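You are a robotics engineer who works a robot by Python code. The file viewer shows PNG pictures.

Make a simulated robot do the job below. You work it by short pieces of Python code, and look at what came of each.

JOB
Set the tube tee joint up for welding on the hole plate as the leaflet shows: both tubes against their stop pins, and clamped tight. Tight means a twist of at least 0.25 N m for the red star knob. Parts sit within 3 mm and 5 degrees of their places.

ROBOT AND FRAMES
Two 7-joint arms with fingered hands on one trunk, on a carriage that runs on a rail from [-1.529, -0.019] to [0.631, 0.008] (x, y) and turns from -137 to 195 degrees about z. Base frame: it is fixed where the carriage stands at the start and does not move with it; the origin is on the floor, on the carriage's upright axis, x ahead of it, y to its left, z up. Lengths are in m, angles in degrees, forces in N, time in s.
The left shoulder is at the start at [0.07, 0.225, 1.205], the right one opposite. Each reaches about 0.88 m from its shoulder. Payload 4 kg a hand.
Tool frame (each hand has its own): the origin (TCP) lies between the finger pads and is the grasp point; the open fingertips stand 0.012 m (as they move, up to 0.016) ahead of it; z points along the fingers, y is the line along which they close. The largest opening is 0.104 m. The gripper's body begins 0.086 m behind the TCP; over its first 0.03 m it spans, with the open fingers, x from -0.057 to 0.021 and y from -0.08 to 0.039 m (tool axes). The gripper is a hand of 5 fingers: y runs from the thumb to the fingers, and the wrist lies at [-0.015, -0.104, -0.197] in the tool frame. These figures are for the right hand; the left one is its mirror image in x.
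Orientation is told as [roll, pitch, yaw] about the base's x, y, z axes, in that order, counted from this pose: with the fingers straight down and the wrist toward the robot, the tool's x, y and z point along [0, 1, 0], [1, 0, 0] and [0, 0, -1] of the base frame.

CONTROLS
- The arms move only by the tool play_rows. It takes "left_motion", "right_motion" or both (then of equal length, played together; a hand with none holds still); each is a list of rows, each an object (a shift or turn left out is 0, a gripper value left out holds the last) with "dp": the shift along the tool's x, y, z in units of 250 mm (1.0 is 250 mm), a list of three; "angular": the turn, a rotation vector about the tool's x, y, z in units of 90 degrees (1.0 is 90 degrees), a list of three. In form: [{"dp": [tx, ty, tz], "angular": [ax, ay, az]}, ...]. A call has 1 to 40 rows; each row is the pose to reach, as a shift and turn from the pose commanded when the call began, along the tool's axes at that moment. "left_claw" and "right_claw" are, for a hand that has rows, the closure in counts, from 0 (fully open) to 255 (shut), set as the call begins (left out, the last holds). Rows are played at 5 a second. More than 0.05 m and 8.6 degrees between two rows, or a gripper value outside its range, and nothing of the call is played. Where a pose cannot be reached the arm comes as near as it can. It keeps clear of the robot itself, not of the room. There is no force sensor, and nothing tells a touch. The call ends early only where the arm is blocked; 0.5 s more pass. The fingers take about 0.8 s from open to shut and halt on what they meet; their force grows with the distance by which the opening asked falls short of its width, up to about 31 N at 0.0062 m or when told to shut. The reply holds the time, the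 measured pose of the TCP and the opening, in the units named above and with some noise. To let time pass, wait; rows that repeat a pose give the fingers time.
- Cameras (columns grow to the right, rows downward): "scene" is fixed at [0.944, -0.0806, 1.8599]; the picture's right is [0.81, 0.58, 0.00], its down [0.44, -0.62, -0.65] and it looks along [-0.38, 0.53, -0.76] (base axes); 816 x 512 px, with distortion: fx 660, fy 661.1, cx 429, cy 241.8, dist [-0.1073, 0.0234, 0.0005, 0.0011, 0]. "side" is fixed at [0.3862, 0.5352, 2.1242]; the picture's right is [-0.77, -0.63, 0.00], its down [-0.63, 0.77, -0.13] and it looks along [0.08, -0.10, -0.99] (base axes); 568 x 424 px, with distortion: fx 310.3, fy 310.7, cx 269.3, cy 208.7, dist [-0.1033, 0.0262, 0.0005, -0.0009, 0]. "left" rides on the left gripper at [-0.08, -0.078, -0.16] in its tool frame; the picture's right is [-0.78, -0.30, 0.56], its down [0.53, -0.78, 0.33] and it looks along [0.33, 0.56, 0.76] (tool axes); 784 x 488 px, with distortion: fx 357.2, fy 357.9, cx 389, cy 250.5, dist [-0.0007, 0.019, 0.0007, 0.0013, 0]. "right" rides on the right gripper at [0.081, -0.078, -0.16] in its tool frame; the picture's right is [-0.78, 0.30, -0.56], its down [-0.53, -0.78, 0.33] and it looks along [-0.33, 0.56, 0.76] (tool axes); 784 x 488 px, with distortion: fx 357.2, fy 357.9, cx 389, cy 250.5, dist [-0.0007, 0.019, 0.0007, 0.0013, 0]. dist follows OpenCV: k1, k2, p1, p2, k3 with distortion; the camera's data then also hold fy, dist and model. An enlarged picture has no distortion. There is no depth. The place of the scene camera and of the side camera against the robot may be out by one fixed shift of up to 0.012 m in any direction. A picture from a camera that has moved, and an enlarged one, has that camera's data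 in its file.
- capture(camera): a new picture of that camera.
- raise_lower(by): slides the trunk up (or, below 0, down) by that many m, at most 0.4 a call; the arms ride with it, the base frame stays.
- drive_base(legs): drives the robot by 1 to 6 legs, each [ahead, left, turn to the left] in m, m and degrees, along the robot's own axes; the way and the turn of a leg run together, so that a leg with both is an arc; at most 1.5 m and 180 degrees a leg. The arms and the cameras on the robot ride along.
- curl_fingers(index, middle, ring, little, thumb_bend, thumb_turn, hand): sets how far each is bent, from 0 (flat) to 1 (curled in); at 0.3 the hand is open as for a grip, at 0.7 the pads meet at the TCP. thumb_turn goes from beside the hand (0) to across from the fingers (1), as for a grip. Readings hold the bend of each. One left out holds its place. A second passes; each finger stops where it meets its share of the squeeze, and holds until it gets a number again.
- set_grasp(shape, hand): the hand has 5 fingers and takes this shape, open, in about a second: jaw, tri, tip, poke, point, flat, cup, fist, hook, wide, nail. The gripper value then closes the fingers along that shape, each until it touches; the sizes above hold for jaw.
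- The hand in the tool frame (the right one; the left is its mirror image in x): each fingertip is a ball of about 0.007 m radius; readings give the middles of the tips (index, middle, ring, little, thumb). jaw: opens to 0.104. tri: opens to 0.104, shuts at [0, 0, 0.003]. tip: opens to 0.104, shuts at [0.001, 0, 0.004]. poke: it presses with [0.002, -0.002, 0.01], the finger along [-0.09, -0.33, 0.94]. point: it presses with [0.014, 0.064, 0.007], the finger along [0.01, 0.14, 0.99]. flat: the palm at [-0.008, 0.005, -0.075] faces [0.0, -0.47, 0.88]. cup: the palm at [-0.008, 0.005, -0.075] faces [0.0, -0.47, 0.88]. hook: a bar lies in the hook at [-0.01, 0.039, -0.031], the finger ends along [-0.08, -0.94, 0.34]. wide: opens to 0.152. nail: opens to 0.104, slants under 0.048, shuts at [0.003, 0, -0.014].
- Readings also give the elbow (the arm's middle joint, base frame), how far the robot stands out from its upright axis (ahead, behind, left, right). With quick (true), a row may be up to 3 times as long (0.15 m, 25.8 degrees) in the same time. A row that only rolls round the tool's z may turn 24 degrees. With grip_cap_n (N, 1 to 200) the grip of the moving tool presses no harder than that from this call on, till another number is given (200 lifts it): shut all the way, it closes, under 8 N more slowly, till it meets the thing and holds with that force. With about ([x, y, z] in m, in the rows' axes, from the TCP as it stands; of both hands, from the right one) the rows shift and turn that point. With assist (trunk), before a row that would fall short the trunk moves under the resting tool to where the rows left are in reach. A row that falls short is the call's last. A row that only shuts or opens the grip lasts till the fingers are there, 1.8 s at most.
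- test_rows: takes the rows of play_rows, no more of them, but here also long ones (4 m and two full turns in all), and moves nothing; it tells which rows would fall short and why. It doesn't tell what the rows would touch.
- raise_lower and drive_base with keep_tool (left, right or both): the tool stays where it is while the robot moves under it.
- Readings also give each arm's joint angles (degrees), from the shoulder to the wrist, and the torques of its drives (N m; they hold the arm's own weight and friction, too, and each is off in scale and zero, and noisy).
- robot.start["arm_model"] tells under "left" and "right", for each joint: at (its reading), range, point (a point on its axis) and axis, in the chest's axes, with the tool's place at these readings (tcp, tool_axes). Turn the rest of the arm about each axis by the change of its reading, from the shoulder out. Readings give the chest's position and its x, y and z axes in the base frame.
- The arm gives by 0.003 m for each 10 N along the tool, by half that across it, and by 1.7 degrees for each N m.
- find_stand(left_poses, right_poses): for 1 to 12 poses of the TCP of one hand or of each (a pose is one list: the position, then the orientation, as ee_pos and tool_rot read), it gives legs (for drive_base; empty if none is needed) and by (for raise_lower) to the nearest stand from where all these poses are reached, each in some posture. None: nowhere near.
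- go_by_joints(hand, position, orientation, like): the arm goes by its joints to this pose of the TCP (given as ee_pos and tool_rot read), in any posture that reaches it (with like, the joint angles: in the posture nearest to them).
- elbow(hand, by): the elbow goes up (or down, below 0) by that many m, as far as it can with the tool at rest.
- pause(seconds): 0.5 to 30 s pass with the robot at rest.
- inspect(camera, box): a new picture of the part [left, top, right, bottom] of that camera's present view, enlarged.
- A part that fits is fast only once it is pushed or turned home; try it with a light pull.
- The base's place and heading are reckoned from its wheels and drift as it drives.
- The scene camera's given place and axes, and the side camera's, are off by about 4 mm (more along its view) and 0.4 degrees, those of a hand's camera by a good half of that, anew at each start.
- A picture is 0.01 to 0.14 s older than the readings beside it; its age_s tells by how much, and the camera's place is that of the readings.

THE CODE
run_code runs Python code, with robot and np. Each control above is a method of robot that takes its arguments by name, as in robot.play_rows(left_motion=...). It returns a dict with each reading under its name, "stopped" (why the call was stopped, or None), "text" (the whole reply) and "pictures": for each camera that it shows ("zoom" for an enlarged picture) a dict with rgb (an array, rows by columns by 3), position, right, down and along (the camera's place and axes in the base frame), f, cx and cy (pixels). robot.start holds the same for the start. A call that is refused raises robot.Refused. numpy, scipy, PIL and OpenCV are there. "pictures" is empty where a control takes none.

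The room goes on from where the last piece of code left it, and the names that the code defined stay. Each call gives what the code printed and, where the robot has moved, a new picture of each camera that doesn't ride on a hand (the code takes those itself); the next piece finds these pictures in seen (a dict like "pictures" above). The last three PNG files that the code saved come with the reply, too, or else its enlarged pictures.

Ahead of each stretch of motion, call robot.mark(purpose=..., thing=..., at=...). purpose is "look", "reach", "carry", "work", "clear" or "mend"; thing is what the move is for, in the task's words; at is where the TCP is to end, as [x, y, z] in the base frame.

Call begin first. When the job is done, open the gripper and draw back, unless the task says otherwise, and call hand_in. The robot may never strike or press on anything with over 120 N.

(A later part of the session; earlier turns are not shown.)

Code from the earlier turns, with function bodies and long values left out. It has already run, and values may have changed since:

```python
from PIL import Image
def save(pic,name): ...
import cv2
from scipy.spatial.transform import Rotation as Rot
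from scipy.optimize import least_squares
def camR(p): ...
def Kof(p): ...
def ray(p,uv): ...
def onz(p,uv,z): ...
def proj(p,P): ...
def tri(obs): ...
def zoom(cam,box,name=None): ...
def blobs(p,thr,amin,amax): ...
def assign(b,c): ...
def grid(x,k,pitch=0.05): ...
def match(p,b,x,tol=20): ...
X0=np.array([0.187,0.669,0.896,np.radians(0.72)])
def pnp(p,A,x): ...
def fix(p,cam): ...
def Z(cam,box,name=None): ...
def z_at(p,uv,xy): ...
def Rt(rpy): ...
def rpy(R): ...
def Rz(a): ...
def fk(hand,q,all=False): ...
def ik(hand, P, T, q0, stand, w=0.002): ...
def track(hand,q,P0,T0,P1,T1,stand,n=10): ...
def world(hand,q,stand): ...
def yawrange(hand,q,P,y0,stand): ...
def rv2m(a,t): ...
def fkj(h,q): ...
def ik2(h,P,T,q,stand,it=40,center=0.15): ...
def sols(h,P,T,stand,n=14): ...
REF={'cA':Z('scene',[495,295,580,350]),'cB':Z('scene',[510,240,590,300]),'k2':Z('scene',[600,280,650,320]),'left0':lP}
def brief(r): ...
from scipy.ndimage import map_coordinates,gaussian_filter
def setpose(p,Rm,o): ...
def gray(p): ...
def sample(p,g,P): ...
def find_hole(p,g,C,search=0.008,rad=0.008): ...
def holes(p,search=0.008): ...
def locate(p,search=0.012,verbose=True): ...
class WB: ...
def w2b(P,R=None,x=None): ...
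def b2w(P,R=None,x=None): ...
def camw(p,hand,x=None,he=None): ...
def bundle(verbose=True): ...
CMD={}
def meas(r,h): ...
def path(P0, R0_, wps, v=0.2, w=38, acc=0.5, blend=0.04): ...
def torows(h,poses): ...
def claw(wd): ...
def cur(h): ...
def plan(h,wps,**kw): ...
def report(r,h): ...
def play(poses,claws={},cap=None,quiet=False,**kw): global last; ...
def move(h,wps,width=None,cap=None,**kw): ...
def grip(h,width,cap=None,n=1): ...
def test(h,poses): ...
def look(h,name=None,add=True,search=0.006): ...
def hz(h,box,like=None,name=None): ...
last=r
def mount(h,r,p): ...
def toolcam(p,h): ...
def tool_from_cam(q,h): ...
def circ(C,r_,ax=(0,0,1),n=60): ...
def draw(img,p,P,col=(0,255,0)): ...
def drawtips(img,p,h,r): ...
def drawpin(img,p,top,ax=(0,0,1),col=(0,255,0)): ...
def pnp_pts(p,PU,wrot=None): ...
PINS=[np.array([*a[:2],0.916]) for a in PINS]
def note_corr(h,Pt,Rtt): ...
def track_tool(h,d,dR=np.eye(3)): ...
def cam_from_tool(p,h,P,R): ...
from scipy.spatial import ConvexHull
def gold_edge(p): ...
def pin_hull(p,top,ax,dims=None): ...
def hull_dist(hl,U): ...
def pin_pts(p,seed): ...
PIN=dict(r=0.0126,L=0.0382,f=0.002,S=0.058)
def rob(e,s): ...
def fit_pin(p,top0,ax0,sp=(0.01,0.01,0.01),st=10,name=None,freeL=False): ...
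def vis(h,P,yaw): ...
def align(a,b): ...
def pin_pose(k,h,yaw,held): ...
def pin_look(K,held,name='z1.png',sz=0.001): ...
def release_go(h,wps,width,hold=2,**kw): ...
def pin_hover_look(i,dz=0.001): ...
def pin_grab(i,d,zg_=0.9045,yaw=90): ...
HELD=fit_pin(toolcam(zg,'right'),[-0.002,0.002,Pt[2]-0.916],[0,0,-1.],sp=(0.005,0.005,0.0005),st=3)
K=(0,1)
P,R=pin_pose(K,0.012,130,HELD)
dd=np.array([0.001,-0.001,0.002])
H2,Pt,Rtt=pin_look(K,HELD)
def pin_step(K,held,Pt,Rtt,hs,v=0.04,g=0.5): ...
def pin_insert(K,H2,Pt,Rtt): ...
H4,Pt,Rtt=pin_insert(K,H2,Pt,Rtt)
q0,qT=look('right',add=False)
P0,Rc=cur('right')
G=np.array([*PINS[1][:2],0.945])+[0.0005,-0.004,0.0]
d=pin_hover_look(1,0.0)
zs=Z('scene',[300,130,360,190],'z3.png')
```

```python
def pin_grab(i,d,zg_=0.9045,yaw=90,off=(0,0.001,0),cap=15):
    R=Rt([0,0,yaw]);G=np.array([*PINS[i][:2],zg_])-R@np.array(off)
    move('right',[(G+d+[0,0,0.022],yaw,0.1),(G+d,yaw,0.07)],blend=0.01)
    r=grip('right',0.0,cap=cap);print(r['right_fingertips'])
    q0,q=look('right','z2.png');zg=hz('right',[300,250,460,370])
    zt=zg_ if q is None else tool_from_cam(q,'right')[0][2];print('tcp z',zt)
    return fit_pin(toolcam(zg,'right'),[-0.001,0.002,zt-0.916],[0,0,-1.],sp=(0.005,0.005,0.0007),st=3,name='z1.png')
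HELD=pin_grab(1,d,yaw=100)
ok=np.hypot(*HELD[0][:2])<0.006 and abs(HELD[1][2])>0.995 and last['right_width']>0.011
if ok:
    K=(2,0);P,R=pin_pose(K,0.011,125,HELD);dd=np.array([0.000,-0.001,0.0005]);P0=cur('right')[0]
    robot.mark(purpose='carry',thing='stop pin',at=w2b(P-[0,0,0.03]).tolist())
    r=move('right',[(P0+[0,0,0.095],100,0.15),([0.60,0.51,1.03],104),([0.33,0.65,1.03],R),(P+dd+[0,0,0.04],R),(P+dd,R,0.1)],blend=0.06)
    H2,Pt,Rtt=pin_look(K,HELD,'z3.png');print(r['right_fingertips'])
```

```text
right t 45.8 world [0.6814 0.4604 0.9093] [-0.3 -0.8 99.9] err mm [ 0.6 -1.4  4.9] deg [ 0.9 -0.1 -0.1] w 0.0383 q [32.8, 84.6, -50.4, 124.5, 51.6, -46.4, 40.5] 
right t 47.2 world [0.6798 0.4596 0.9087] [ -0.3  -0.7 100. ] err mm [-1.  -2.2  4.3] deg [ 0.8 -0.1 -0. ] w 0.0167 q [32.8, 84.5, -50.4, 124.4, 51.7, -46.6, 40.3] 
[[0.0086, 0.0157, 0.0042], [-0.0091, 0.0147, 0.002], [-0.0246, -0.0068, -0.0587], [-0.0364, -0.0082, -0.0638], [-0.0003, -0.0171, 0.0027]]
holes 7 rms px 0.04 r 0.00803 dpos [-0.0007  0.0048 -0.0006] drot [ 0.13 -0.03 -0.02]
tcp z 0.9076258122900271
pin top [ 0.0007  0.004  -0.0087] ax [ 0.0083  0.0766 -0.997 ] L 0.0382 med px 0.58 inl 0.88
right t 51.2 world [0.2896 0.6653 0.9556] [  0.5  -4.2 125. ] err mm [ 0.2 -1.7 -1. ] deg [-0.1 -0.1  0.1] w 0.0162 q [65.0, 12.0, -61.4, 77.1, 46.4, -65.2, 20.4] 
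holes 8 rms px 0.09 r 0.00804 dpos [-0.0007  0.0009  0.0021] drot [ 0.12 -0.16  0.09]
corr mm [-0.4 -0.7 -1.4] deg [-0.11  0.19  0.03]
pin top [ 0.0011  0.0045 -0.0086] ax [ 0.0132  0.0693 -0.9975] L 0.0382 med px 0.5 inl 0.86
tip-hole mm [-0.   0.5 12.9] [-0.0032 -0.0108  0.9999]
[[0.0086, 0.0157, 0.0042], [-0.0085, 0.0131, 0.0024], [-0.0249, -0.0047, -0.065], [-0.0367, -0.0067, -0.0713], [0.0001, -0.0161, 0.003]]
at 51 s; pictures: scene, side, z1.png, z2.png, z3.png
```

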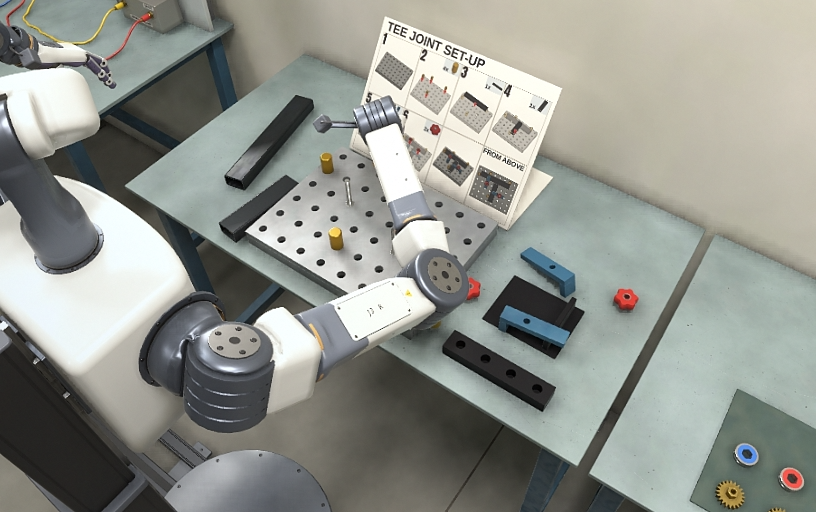

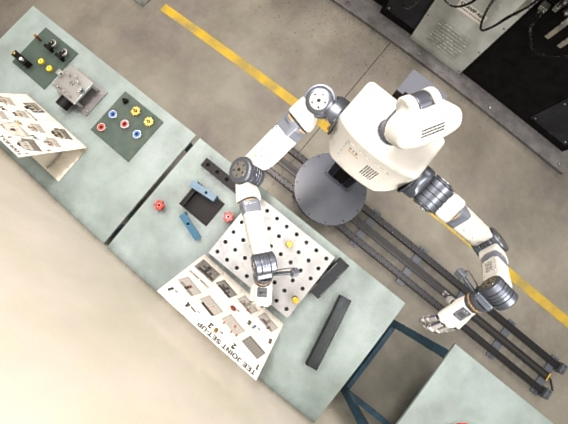

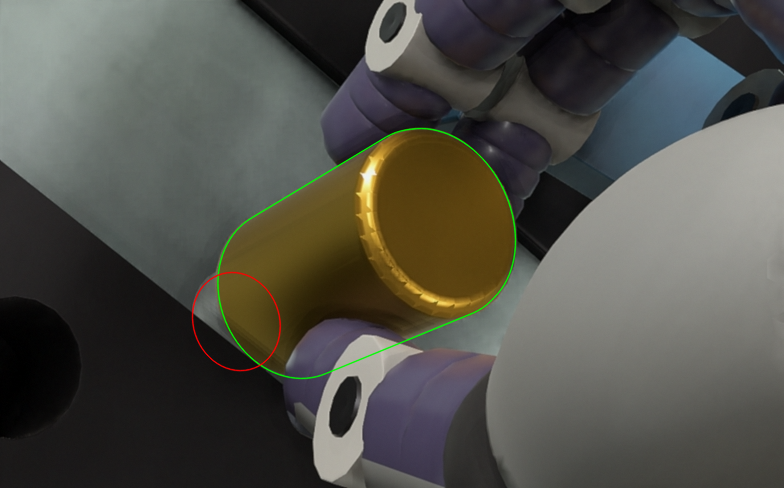

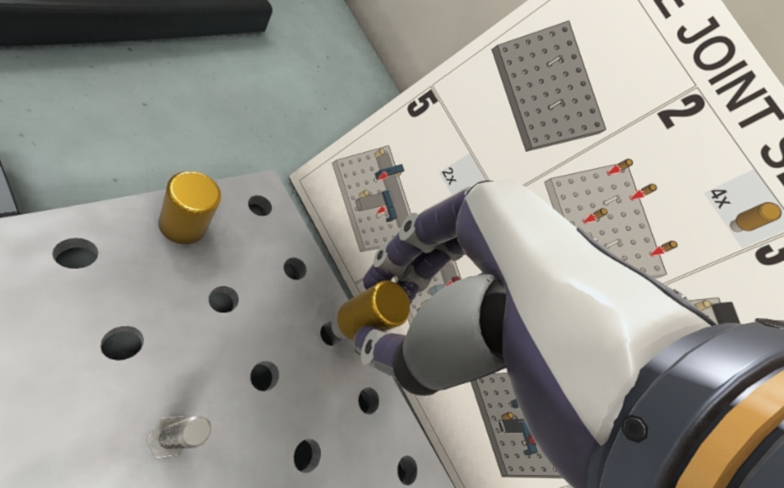

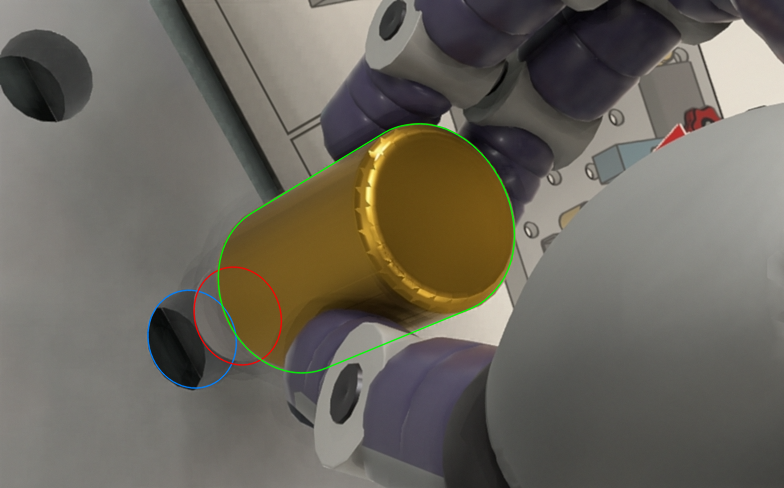

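```python
H4,Pt,Rtt=pin_insert(K,H2,Pt,Rtt)
```

```text
right t 51.8 world [0.29  0.667 0.944] [  0.5  -4.2 125. ] err mm [ 0.5  0.3 -1.6] deg [ 0.2 -0.2  0.1] w 0.0162 q [64.0, 11.9, -61.7, 76.5, 45.8, -64.1, 20.2] 
holes 7 rms px 0.09 r 0.00807 dpos [-0.0005  0.0003  0.002 ] drot [ 0.09 -0.11  0.03]
corr mm [ 0.  -1.4 -0.9] deg [-0.39  0.19  0.07]
pin top [ 0.001   0.0045 -0.0086] ax [ 0.0127  0.0723 -0.9973] L 0.0382 med px 0.55 inl 0.84
tip-hole mm [-0.4  0.9  1.5] [-0.0028 -0.0076  1.    ]
right t 53.0 world [0.2896 0.6662 0.9258] [  0.5  -4.2 124.9] err mm [-0.2  0.4  0.2] deg [ 0.2 -0.2 -0. ] w 0.0157 q [63.1, 12.1, -63.2, 75.6, 45.3, -61.7, 20.4] 
[[0.0099, 0.0152, 0.0039], [-0.0085, 0.0131, 0.0024], [-0.0249, -0.0047, -0.065], [-0.0367, -0.0067, -0.0713], [0.0001, -0.0161, 0.003]]
holes 7 rms px 0.1 r 0.00809 dpos [-0.0012  0.0012  0.0011] drot [ 0.05 -0.09  0.03]
corr mm [-0.1 -2.3 -0.7] deg [-0.37  0.25  0.1 ]
pin top [ 0.001   0.0045 -0.0087] ax [ 0.0077  0.0762 -0.9971] L 0.0382 med px 0.54 inl 0.91
tip-hole mm [  0.1   0.6 -18.6] [-0.002  -0.0011  1.    ]
at 53 s; pictures: scene, side, z3.png, z2.png, z1.png
```

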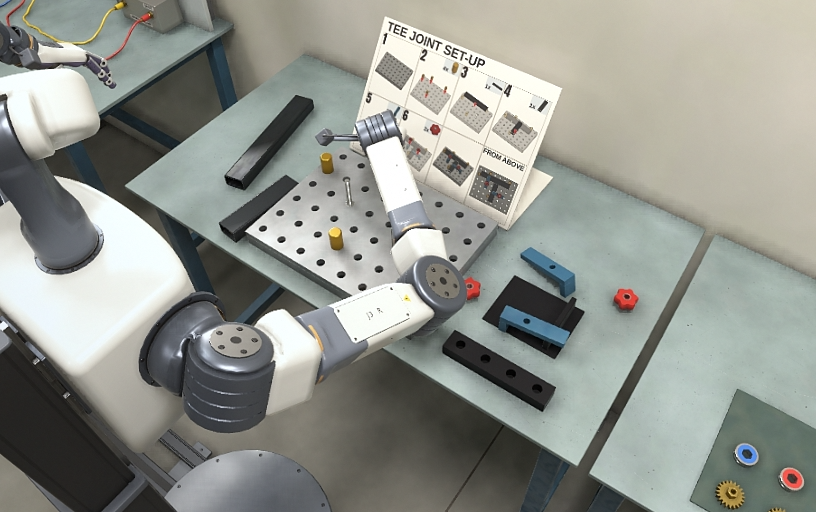

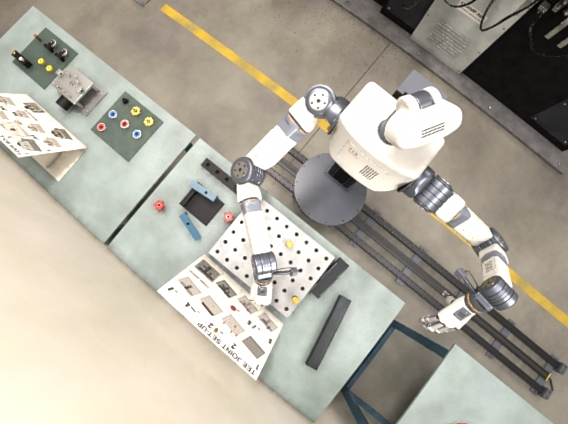

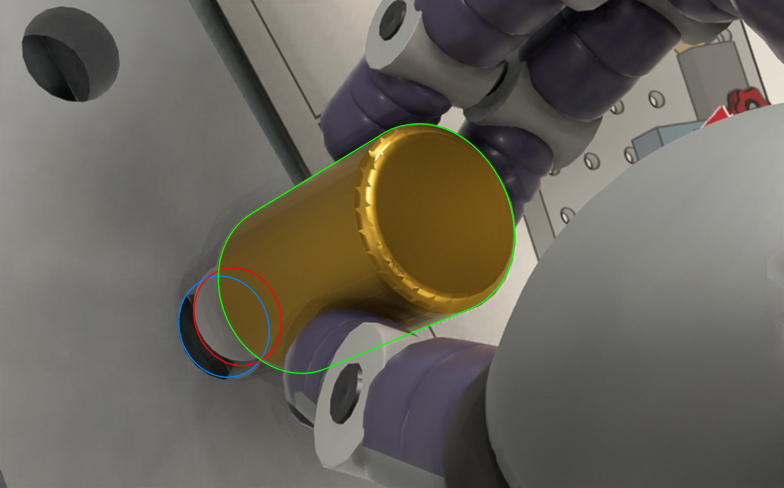

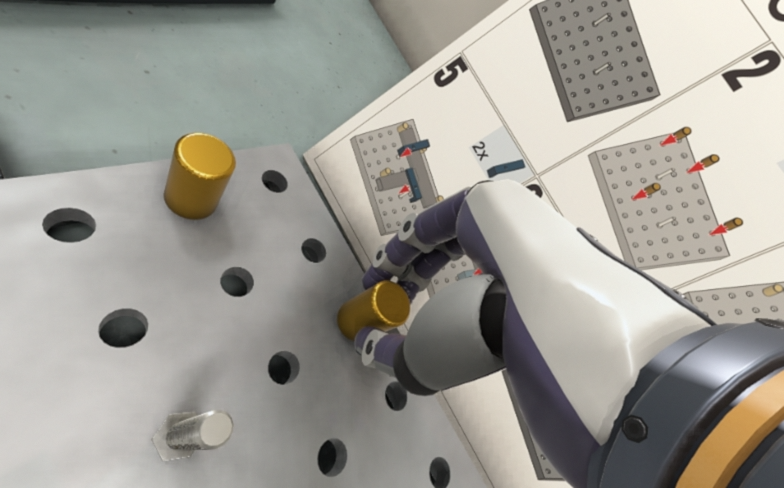

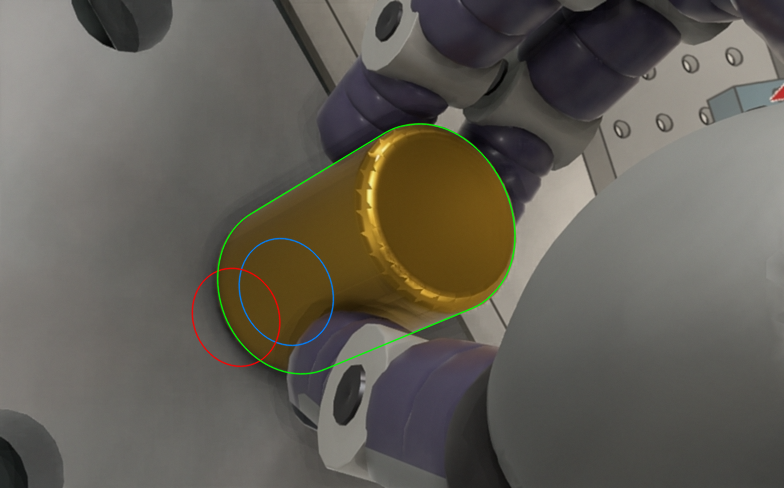

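```python
P0,Rc=cur('right');G=np.array([*PINS[0][:2],0.945])+[0.001,-0.003,0.0]
robot.mark(purpose='reach',thing='stop pin',at=w2b([*PINS[0][:2],0.905]).tolist())
r=release_go('right',[(P0+[0,0,0.08],Rc,0.15),([0.36,0.62,1.005],118),(G+[-0.01,0.01,0.06],90),(G,90,0.12)],0.042,blend=0.05)
d=pin_hover_look(0,0.0)
q0,q=look('right',add=False);Pt,Rtt=tool_from_cam(q,'right');note_corr('right',Pt,Rtt)
zs=Z('scene',[350,140,410,200],'z3.png');fit_pin(zs,grid(X0,(2,0))+[0,0,0.039],[0,0,1.],sp=(0.0002,0.0002,0.01),st=0.3)
```

```text
right t 58.4 world [0.5849 0.4428 0.9449] [-0.1  0.1 89.9] err mm [ 0.1  0.8 -0.1] deg [-0.1 -0.1 -0.1] w 0.0419 q [39.8, 68.6, -49.5, 137.3, 40.8, -78.4, 62.0] 
holes 20 rms px 0.08 r 0.00798 dpos [-0.0015  0.0025 -0.0011] drot [ 0.08  0.05 -0.02]
pin top [0.5855 0.4421 0.9154] ax [-0.0005  0.0012  1.    ] L 0.0382 med px 0.44 inl 0.81
corr mm [ 1.7 -2.9 -0.6] deg [0. 0. 0.]
holes 20 rms px 0.08 r 0.00798 dpos [-0.0015  0.0025 -0.0011] drot [ 0.08  0.05 -0.02]
corr mm [ 0.2 -3.4 -0.3] deg [ 0.   -0.06  0.06]
pin top [0.2868 0.6701 0.9352] ax [-0.0001  0.0038  1.    ] L 0.0382 med px 1.33 inl 0.54
at 58 s; pictures: scene, side, z2.png, z1.png, z3.png
```

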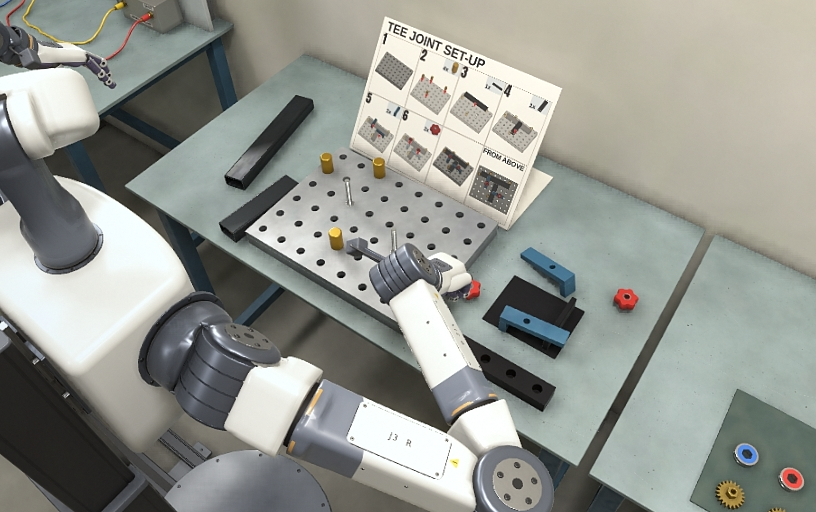

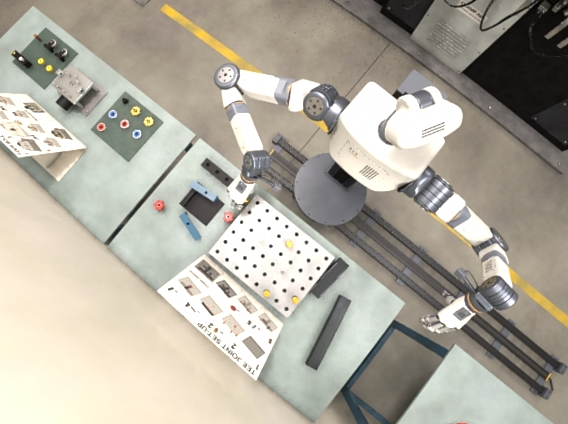

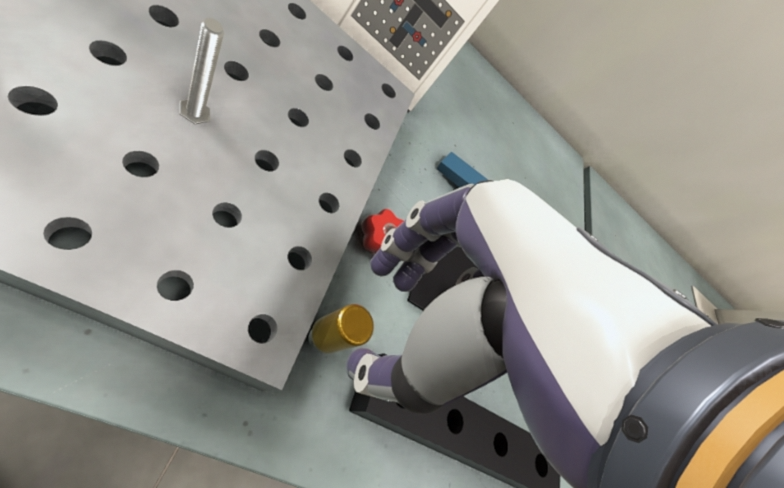

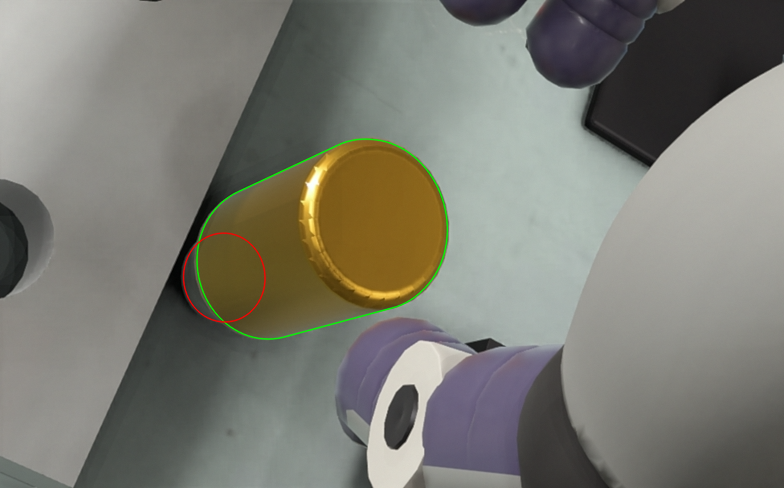

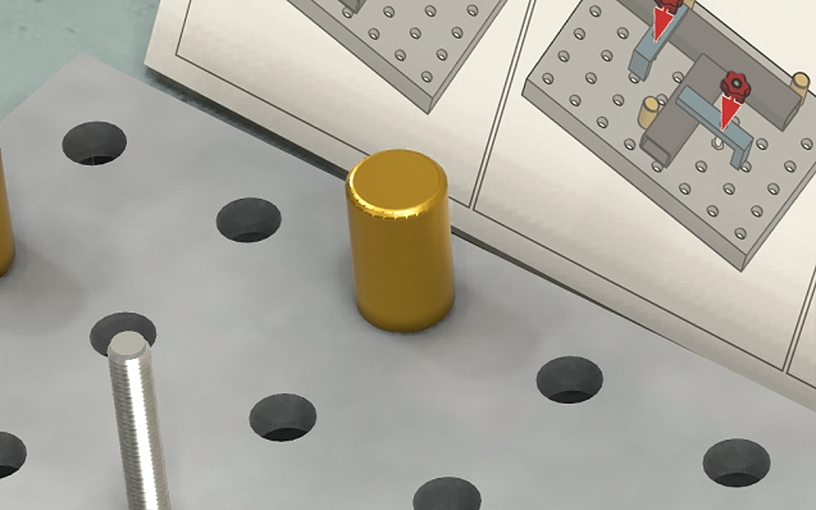

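```python
HELD=pin_grab(0,d,zg_=0.9055,yaw=90,off=(-0.0004,0.0008,0))
ok=np.hypot(*HELD[0][:2])<0.006 and abs(HELD[1][2])>0.995 and last['right_width']>0.011
if ok:
    K=(6,0);P,R=pin_pose(K,0.011,110,HELD);dd=np.array([0.000,-0.002,-0.0005]);P0=cur('right')[0]
    robot.mark(purpose='carry',thing='stop pin',at=w2b(P-[0,0,0.03]).tolist())
    r=move('right',[(P0+[0,0,0.10],90,0.15),(P+dd+[0,-0.005,0.055],R),(P+dd,R,0.1)],blend=0.05)
    H2,Pt,Rtt=pin_look(K,HELD,'z3.png');print(r['right_fingertips'])
```

```text
right t 59.7 world [0.5862 0.4411 0.9067] [-0.1  0.1 89.9] err mm [ 1.1 -0.2  1.8] deg [-0.1 -0.1 -0.1] w 0.0419 q [34.7, 67.9, -52.1, 135.0, 33.7, -73.8, 63.3] 
right t 61.3 world [0.5862 0.441  0.9063] [-0.1  0.1 89.9] err mm [ 1.1 -0.3  1.4] deg [-0.1 -0.1 -0.1] w 0.0168 q [34.6, 67.9, -52.2, 135.0, 33.7, -73.7, 63.3] 
[[0.0089, 0.0137, 0.0034], [-0.009, 0.0115, 0.004], [-0.0259, -0.0078, -0.0583], [-0.036, -0.008, -0.0643], [-0.001, -0.0201, 0.0032]]
holes 15 rms px 0.07 r 0.008 dpos [-0.0012  0.0031 -0.0007] drot [ 0.06 -0.05 -0.04]
tcp z 0.9048444240428597
pin top [-0.0003  0.0008 -0.0113] ax [-0.0071  0.0207 -0.9998] L 0.0382 med px 0.52 inl 0.9
right t 64.5 world [0.4889 0.6699 0.9533] [ -0.3  -1.1 109.9] err mm [ 2.  -0.3  0.1] deg [-0.1  0.1 -0.1] w 0.0151 q [60.8, 33.4, -55.1, 87.5, 49.3, -69.6, 22.8] 
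holes 10 rms px 0.11 r 0.00806 dpos [-0.0014  0.0023  0.0013] drot [-0.16  0.06  0.07]
corr mm [-0.1 -2.5 -0.1] deg [0.21 0.01 0.01]
pin top [ 0.0003  0.0019 -0.0112] ax [ 0.0114  0.0419 -0.9991] L 0.0382 med px 0.45 inl 0.87
tip-hole mm [ 0.6  0.4 10.5] [-0.0249  0.0173  0.9995]
[[0.0096, 0.0133, 0.0034], [-0.0104, 0.0118, 0.0027], [-0.0252, -0.0041, -0.0652], [-0.0367, -0.006, -0.0699], [-0.0016, -0.0189, 0.0035]]
at 64 s; pictures: scene, side, z1.png, z2.png, z3.png
```

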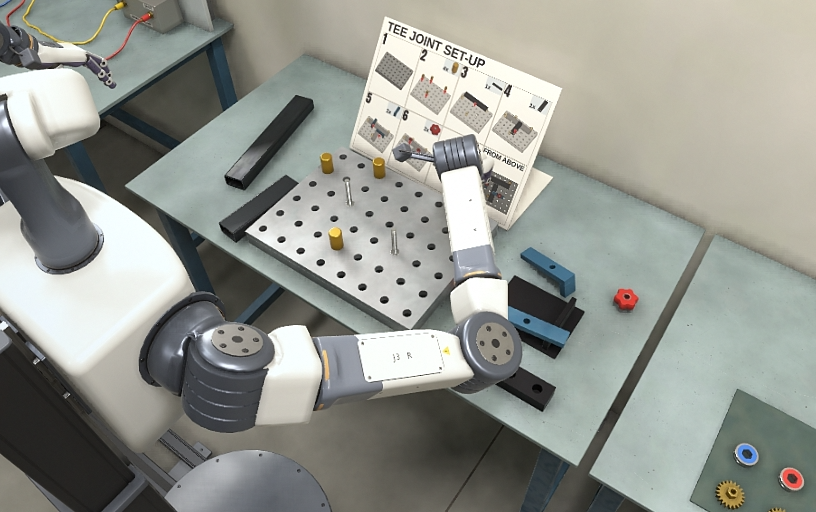

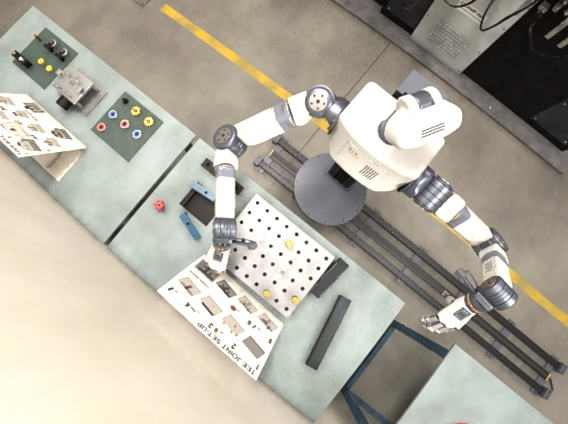

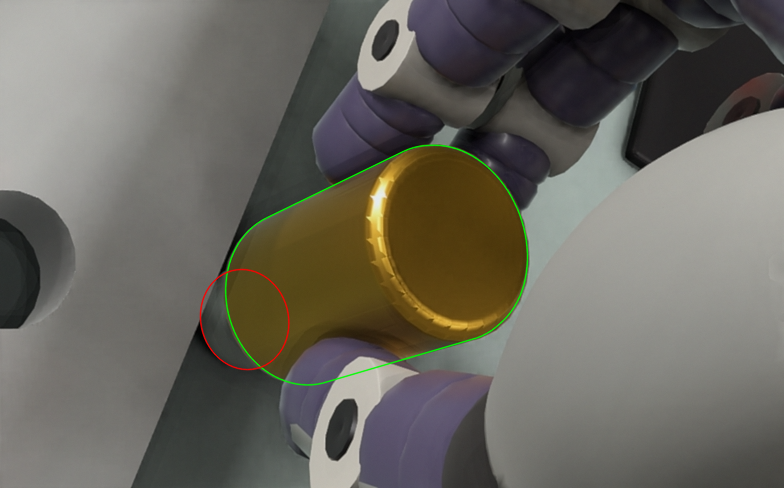

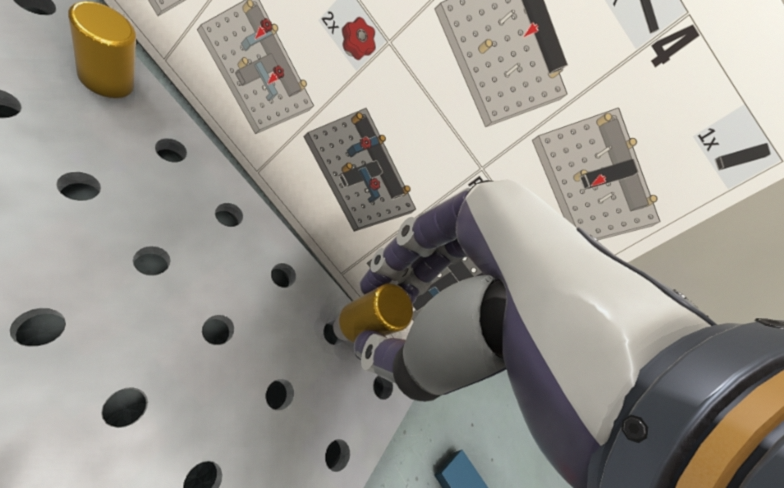

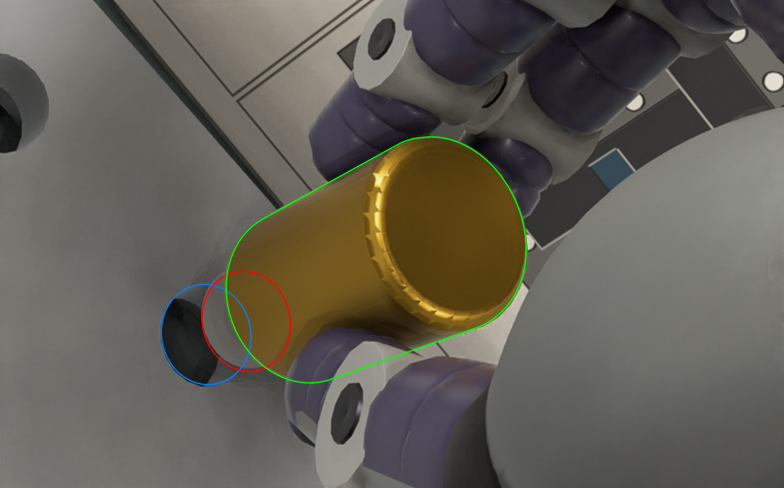

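```python
H4,Pt,Rtt=pin_insert(K,H2,Pt,Rtt)
def tube_pts(L,W=0.05,Hh=0.03,rc=0.004):
    pr=[]
    for sx in(-1,1):
        for sz in(-1,1):
            for a in np.radians([0,22.5,45,67.5,90]):pr.append((sx*(W/2-rc+rc*np.cos(a)),sz*(Hh/2-rc+rc*np.sin(a))))
    return np.array([[e*L/2,a,b] for e in(-1,1) for a,b in pr])
def edge_fit(ps,pts,P0,R0_,free=(0,1,5),sig=None,srch=(10,4),name=None,masks=None,dark=True,extra=None):
    # fits a convex body's silhouette to image edges; free: x y z rx ry rz (world)
    free=list(free);v=np.zeros(6)
    def pose(v): return P0+v[:3]*1e-3,Rot.from_rotvec(np.radians(v[3:])).as_matrix()@R0_
    def hull(p,v): P,R=pose(v);return ConvexHull(proj(p,P+pts@R.T))
    for s in srch:
        Us=[]
        for i,p in enumerate(ps):
            g=cv2.GaussianBlur(gray(p),(0,0),0.7);hl=hull(p,v);V=hl.points[hl.vertices];U=[];cen=V.mean(0)
            for a,b in zip(V,np.roll(V,-1,0)):
                l=np.linalg.norm(b-a)
                if l<12:continue
                n=np.array([b[1]-a[1],a[0]-b[0]])/l;n*=np.sign(n@(a-cen))
                for t in np.arange(4,l-4,max(4,l/30)):
                    c=a+(b-a)*t/l;k=np.arange(-s-3,s+3.01,0.5);xy=c+k[:,None]*n
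                    if (xy<0).any() or (xy[:,0]>g.shape[1]-1).any() or (xy[:,1]>g.shape[0]-1).any():continue
                    if masks and masks[i] is not None and masks[i](p,c):continue
                    pr=map_coordinates(g,[xy[:,1],xy[:,0]],order=1);gr=np.gradient(pr);gr=gr if dark else np.abs(gr);j=gr[4:-4].argmax()+4
                    if gr[j]<2.5:continue
                    w=np.clip(gr[j-3:j+4],0,None);U.append(c+n*(k[j-3:j+4]@w/w.sum()))
            Us.append(np.array(U).reshape(-1,2))
        def f(u):
            vv=np.zeros(6);vv[free]=u
            return np.concatenate([rob(hull_dist(hull(p,vv),U),1.0+s/6) for p,U in zip(ps,Us)]+[u/(np.array(sig) if sig is not None else 50)])
        v[free]=least_squares(f,v[free],diff_step=None,max_nfev=30).x
    P,R=pose(v);es=[hull_dist(hull(p,v),U) for p,U in zip(ps,Us)]
    print('fit',P,Rot.from_matrix(R).as_euler('xyz',degrees=True).round(2),[(len(e),np.median(np.abs(e)).round(2) if len(e) else 0) for e in es])
    if name:
        ims=[]
        for p,U in zip(ps,Us):
            img=p['rgb'].copy();hl=hull(p,v);cv2.polylines(img,[np.round(hl.points[hl.vertices]*16).astype(np.int32)],True,(0,255,0),1,cv2.LINE_AA,4)
            for u in U:cv2.circle(img,(int(round(u[0])),int(round(u[1]))),1,(255,0,0),-1)
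            if extra:extra(img,p,P,R)
            ims.append(img)
        W=max(i.shape[1] for i in ims);Image.fromarray(np.concatenate([np.pad(i,((0,0),(0,W-i.shape[1]),(0,0))) for i in ims])).save(name)
    return P,R
TL=tube_pts(0.3);TS=tube_pts(0.18)
s8=Z('scene',[210,85,330,250]);d4=Z('side',[295,250,365,378]);d5=Z('side',[300,252,355,302])
LT=edge_fit([s8,d4],TL,np.array([-0.0015,0.635,0.874]),Rz(102),free=(0,1,2,5),name='z1.png')
def behind_plate(p,uv):
    X=onz(p,uv,0.896);g=Rz(-0.72)@(X-X0[:3]);return g[0]>-0.029 and g[1]>-0.28
ST=edge_fit([s8,d5,REF['tubes']],TS,np.array([0.1315,0.471,0.874]),Rz(84.3),free=(0,1,2,5),name='z2.png',masks=[behind_plate]*3,srch=(6,3))
```

```text
right t 65.3 world [0.4876 0.6689 0.946 ] [ -0.2  -1.9 109.9] err mm [ 0.6 -0.5  1.3] deg [ 0.1 -0.3 -0.1] w 0.0139 q [59.6, 33.8, -55.0, 88.0, 48.4, -68.1, 23.1] 
holes 9 rms px 0.12 r 0.00807 dpos [-0.0002  0.0026  0.0015] drot [-0.01  0.02 -0.  ]
corr mm [-0.3 -2.6 -1.3] deg [0.06 0.31 0.03]
pin top [ 0.0006  0.0014 -0.0111] ax [ 0.0139  0.0231 -0.9996] L 0.0382 med px 0.41 inl 0.89
tip-hole mm [0.1 0.7 3.1] [-0.0136 -0.0124  0.9998]
right t 66.5 world [0.4883 0.6695 0.9243] [ -0.2  -1.9 109.9] err mm [1.4 0.9 1.2] deg [ 0.1 -0.3 -0.1] w 0.0139 q [57.6, 33.5, -55.5, 87.2, 47.0, -65.9, 23.1] 
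[[0.01, 0.0129, 0.0051], [-0.0083, 0.012, 0.0043], [-0.0252, -0.0041, -0.0652], [-0.0367, -0.006, -0.0699], [-0.0006, -0.0186, 0.003]]
holes 9 rms px 0.13 r 0.00807 dpos [-0.0009  0.0018  0.0007] drot [0.03 0.03 0.03]
corr mm [-0.2 -2.9 -1.2] deg [-0.09  0.39  0.01]
pin top [ 0.0015  0.0015 -0.0111] ax [ 0.0414  0.0334 -0.9986] L 0.0382 med px 0.44 inl 0.91
tip-hole mm [  0.7   0.2 -18.5] [-0.0443 -0.0148  0.9989]
fit [-0.001   0.6353  0.8751] [  0.     0.   102.18] [(91, np.float64(0.65)), (74, np.float64(0.17))]
fit [0.1315 0.4702 0.8745] [ 0.    0.   83.32] [(59, np.float64(0.48)), (77, np.float64(0.76)), (19, np.float64(0.52))]
at 67 s; pictures: scene, side, z3.png, z1.png, z2.png
```

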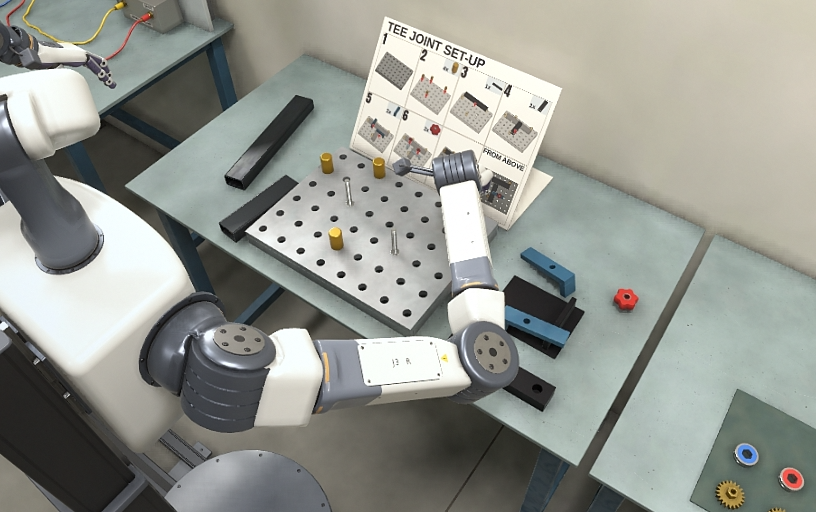

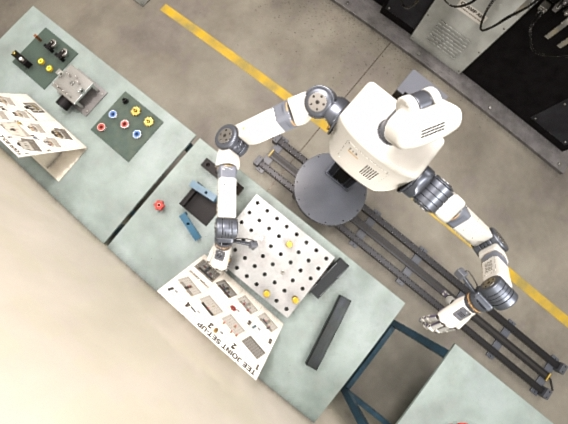

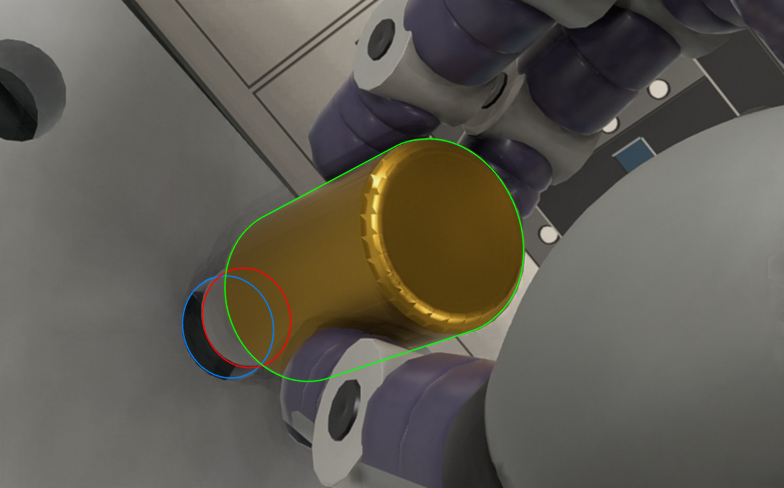

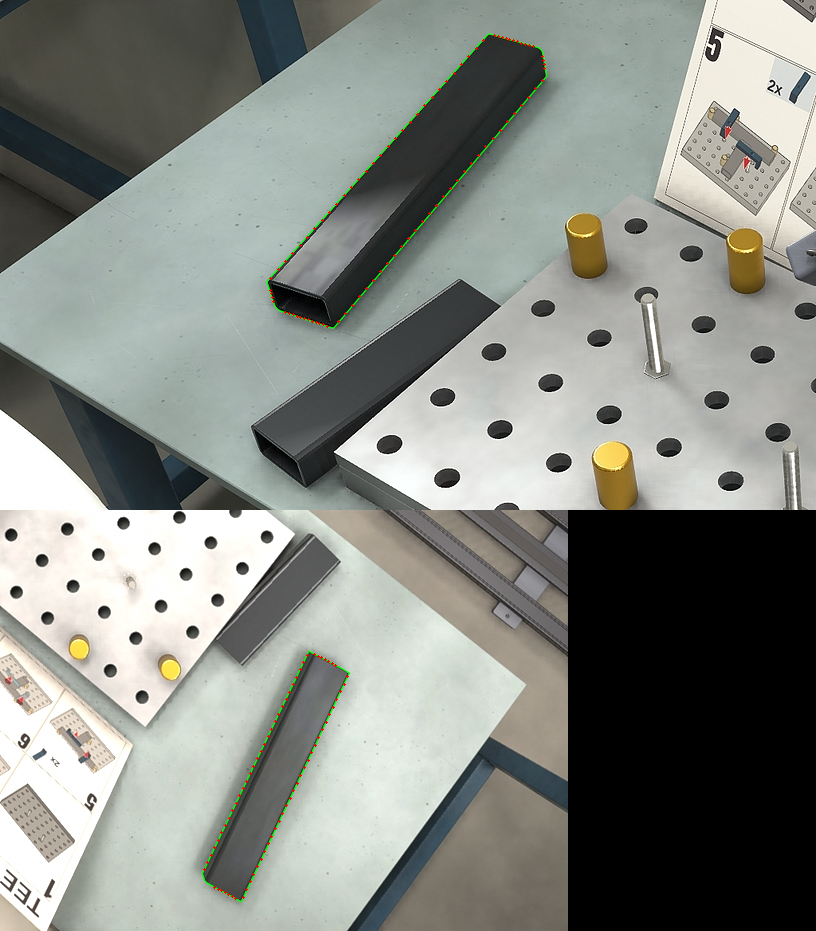

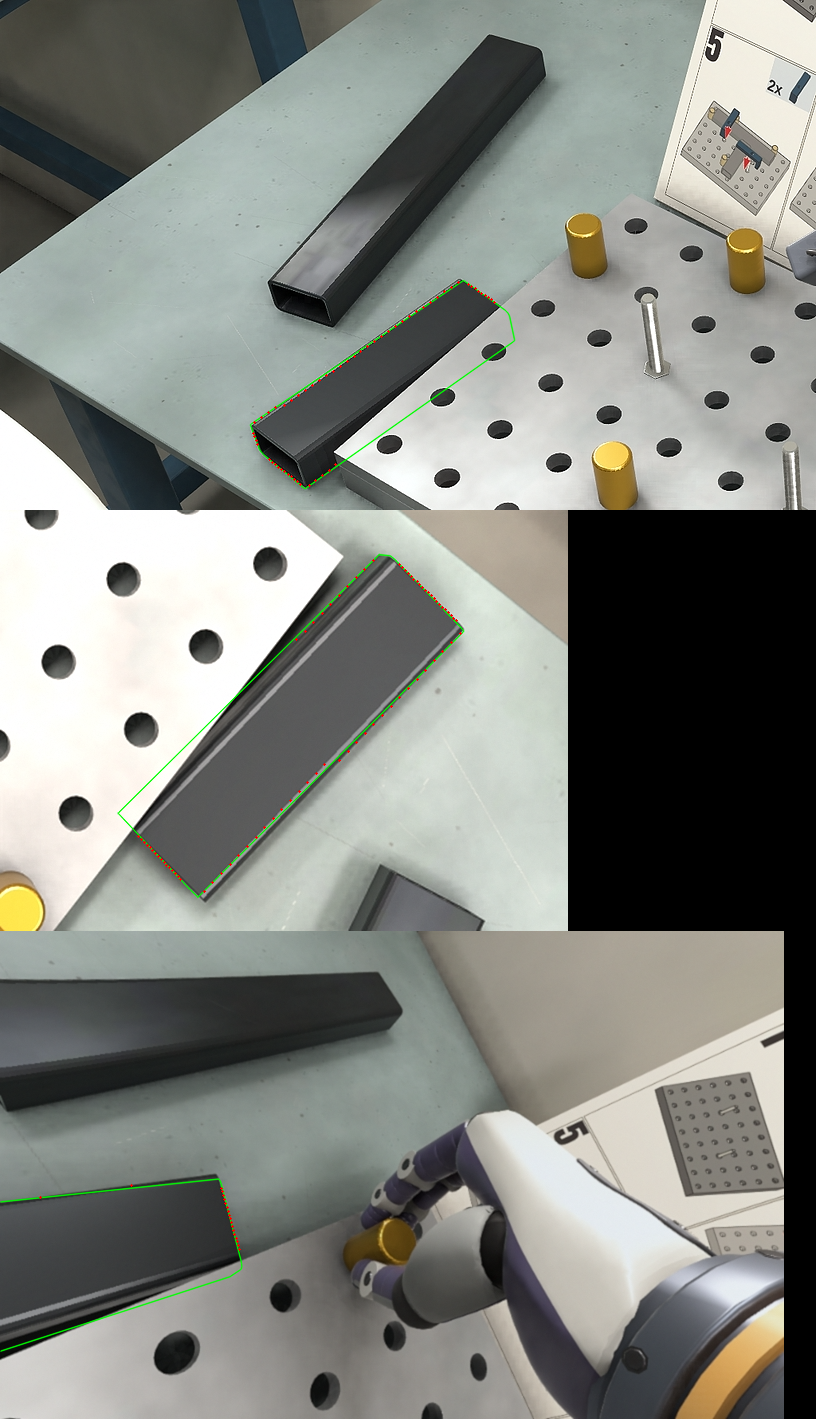

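```python
def Ry(a): return Rot.from_euler('y',a,degrees=True).as_matrix()
def Rx(a): return Rot.from_euler('x',a,degrees=True).as_matrix()
CMD['left']=meas(last,'left');print(CMD['left'][0],rpy(CMD['left'][1]))
Lc=np.array([-0.001,0.6353,0.875]);Ly=102.18
RgL=Rt([0,0,Ly-90])@Ry(-9);uL=Rz(Ly)[:,0];GL=Lc-0.013*uL+[0,0,0.002]
pl=plan('left',[(GL+[-0.01,-0.03,0.13],RgL),(GL+[0,0,0.055],RgL,0.12)],blend=0.06)
P0,Rc=cur('right')
pr=[CMD['right']]*2+plan('right',[(P0+[0,0,0.09],Rc,0.15),([0.73,0.54,1.06],101)],blend=0.05)
test('left',pl);test('right',pr)
robot.mark(purpose='reach',thing='long tube',at=w2b(GL).tolist())
r=play({'left':pl,'right':pr},{'left':claw(0.08),'right':claw(0.05)})
q0,q=look('left','z2.png');print(r['left_fingertips'])
z=hz('left',[240,180,560,420]);img=z['rgb'].copy();drawtips(img,z,'left',last);Image.fromarray(img).save('z1.png')
zs=Z('scene',[430,180,490,240],'z3.png');fit_pin(zs,grid(X0,(6,0))+[0,0,0.039],[0,0,1.],sp=(0.0004,0.0004,0.01),st=2)
```

```text
[-0.1477  0.3347  1.1227] [ 0.1  0.  89.2]
15 left hand would fall short: row 12, 13, 14, 15 (row 12: joint 1, 5 at its end (1 is at the shoulder); short by 0.005 m and 1.0 degrees; another posture of the arm reaches the last pose; with assist the robot looks for a place from which the rows are in reach)
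left fingertips at the last pose, as now bent (base frame): [[0.059, 0.628, 0.928], [0.057, 0.644, 0.924], [0.054, 0.662, 0.926], [0.047, 0.678, 0.942], [-0.056, 0.608, 0.927]]
14 every row is in reach
right fingertips at the last pose, as now bent (base frame): [[0.718, 0.552, 1.053], [0.736, 0.554, 1.054], [0.756, 0.541, 1.123], [0.768, 0.541, 1.128], [0.734, 0.522, 1.055]]
left t 69.4 world [-0.0051  0.5939  0.9859] [-8.5  0.4 12.9] err mm [ -6.8 -29.2  53.6] deg [0.4 0.4 0.7] w 0.0787 q [-67.1, 134.0, 38.1, 63.8, 162.4, -68.4, -85.1] 
right t 69.4 world [0.6978 0.5564 1.0563] [  0.3  -0.6 102.4] err mm [-32.3  16.3  -3.6] deg [0.5 0.4 1.4] w 0.0511 q [55.9, 69.3, -40.5, 106.7, 72.2, -73.2, 17.6] 
holes 23 rms px 0.11 r 0.00753 dpos [-0.0001 -0.0018 -0.0027] drot [ 0.47 -0.15  0.1 ]
[[-0.0059, 0.0473, 0.0035], [0.0105, 0.0484, 0.0038], [0.0277, 0.0477, 0.0001], [0.0416, 0.0451, -0.0132], [0.0001, -0.0482, 0.0031]]
pin top [0.4867 0.6726 0.9352] ax [0.0095 0.0325 0.9994] L 0.0382 med px 1.2 inl 0.54
at 69 s; pictures: scene, side, z2.png, z1.png, z3.png
```

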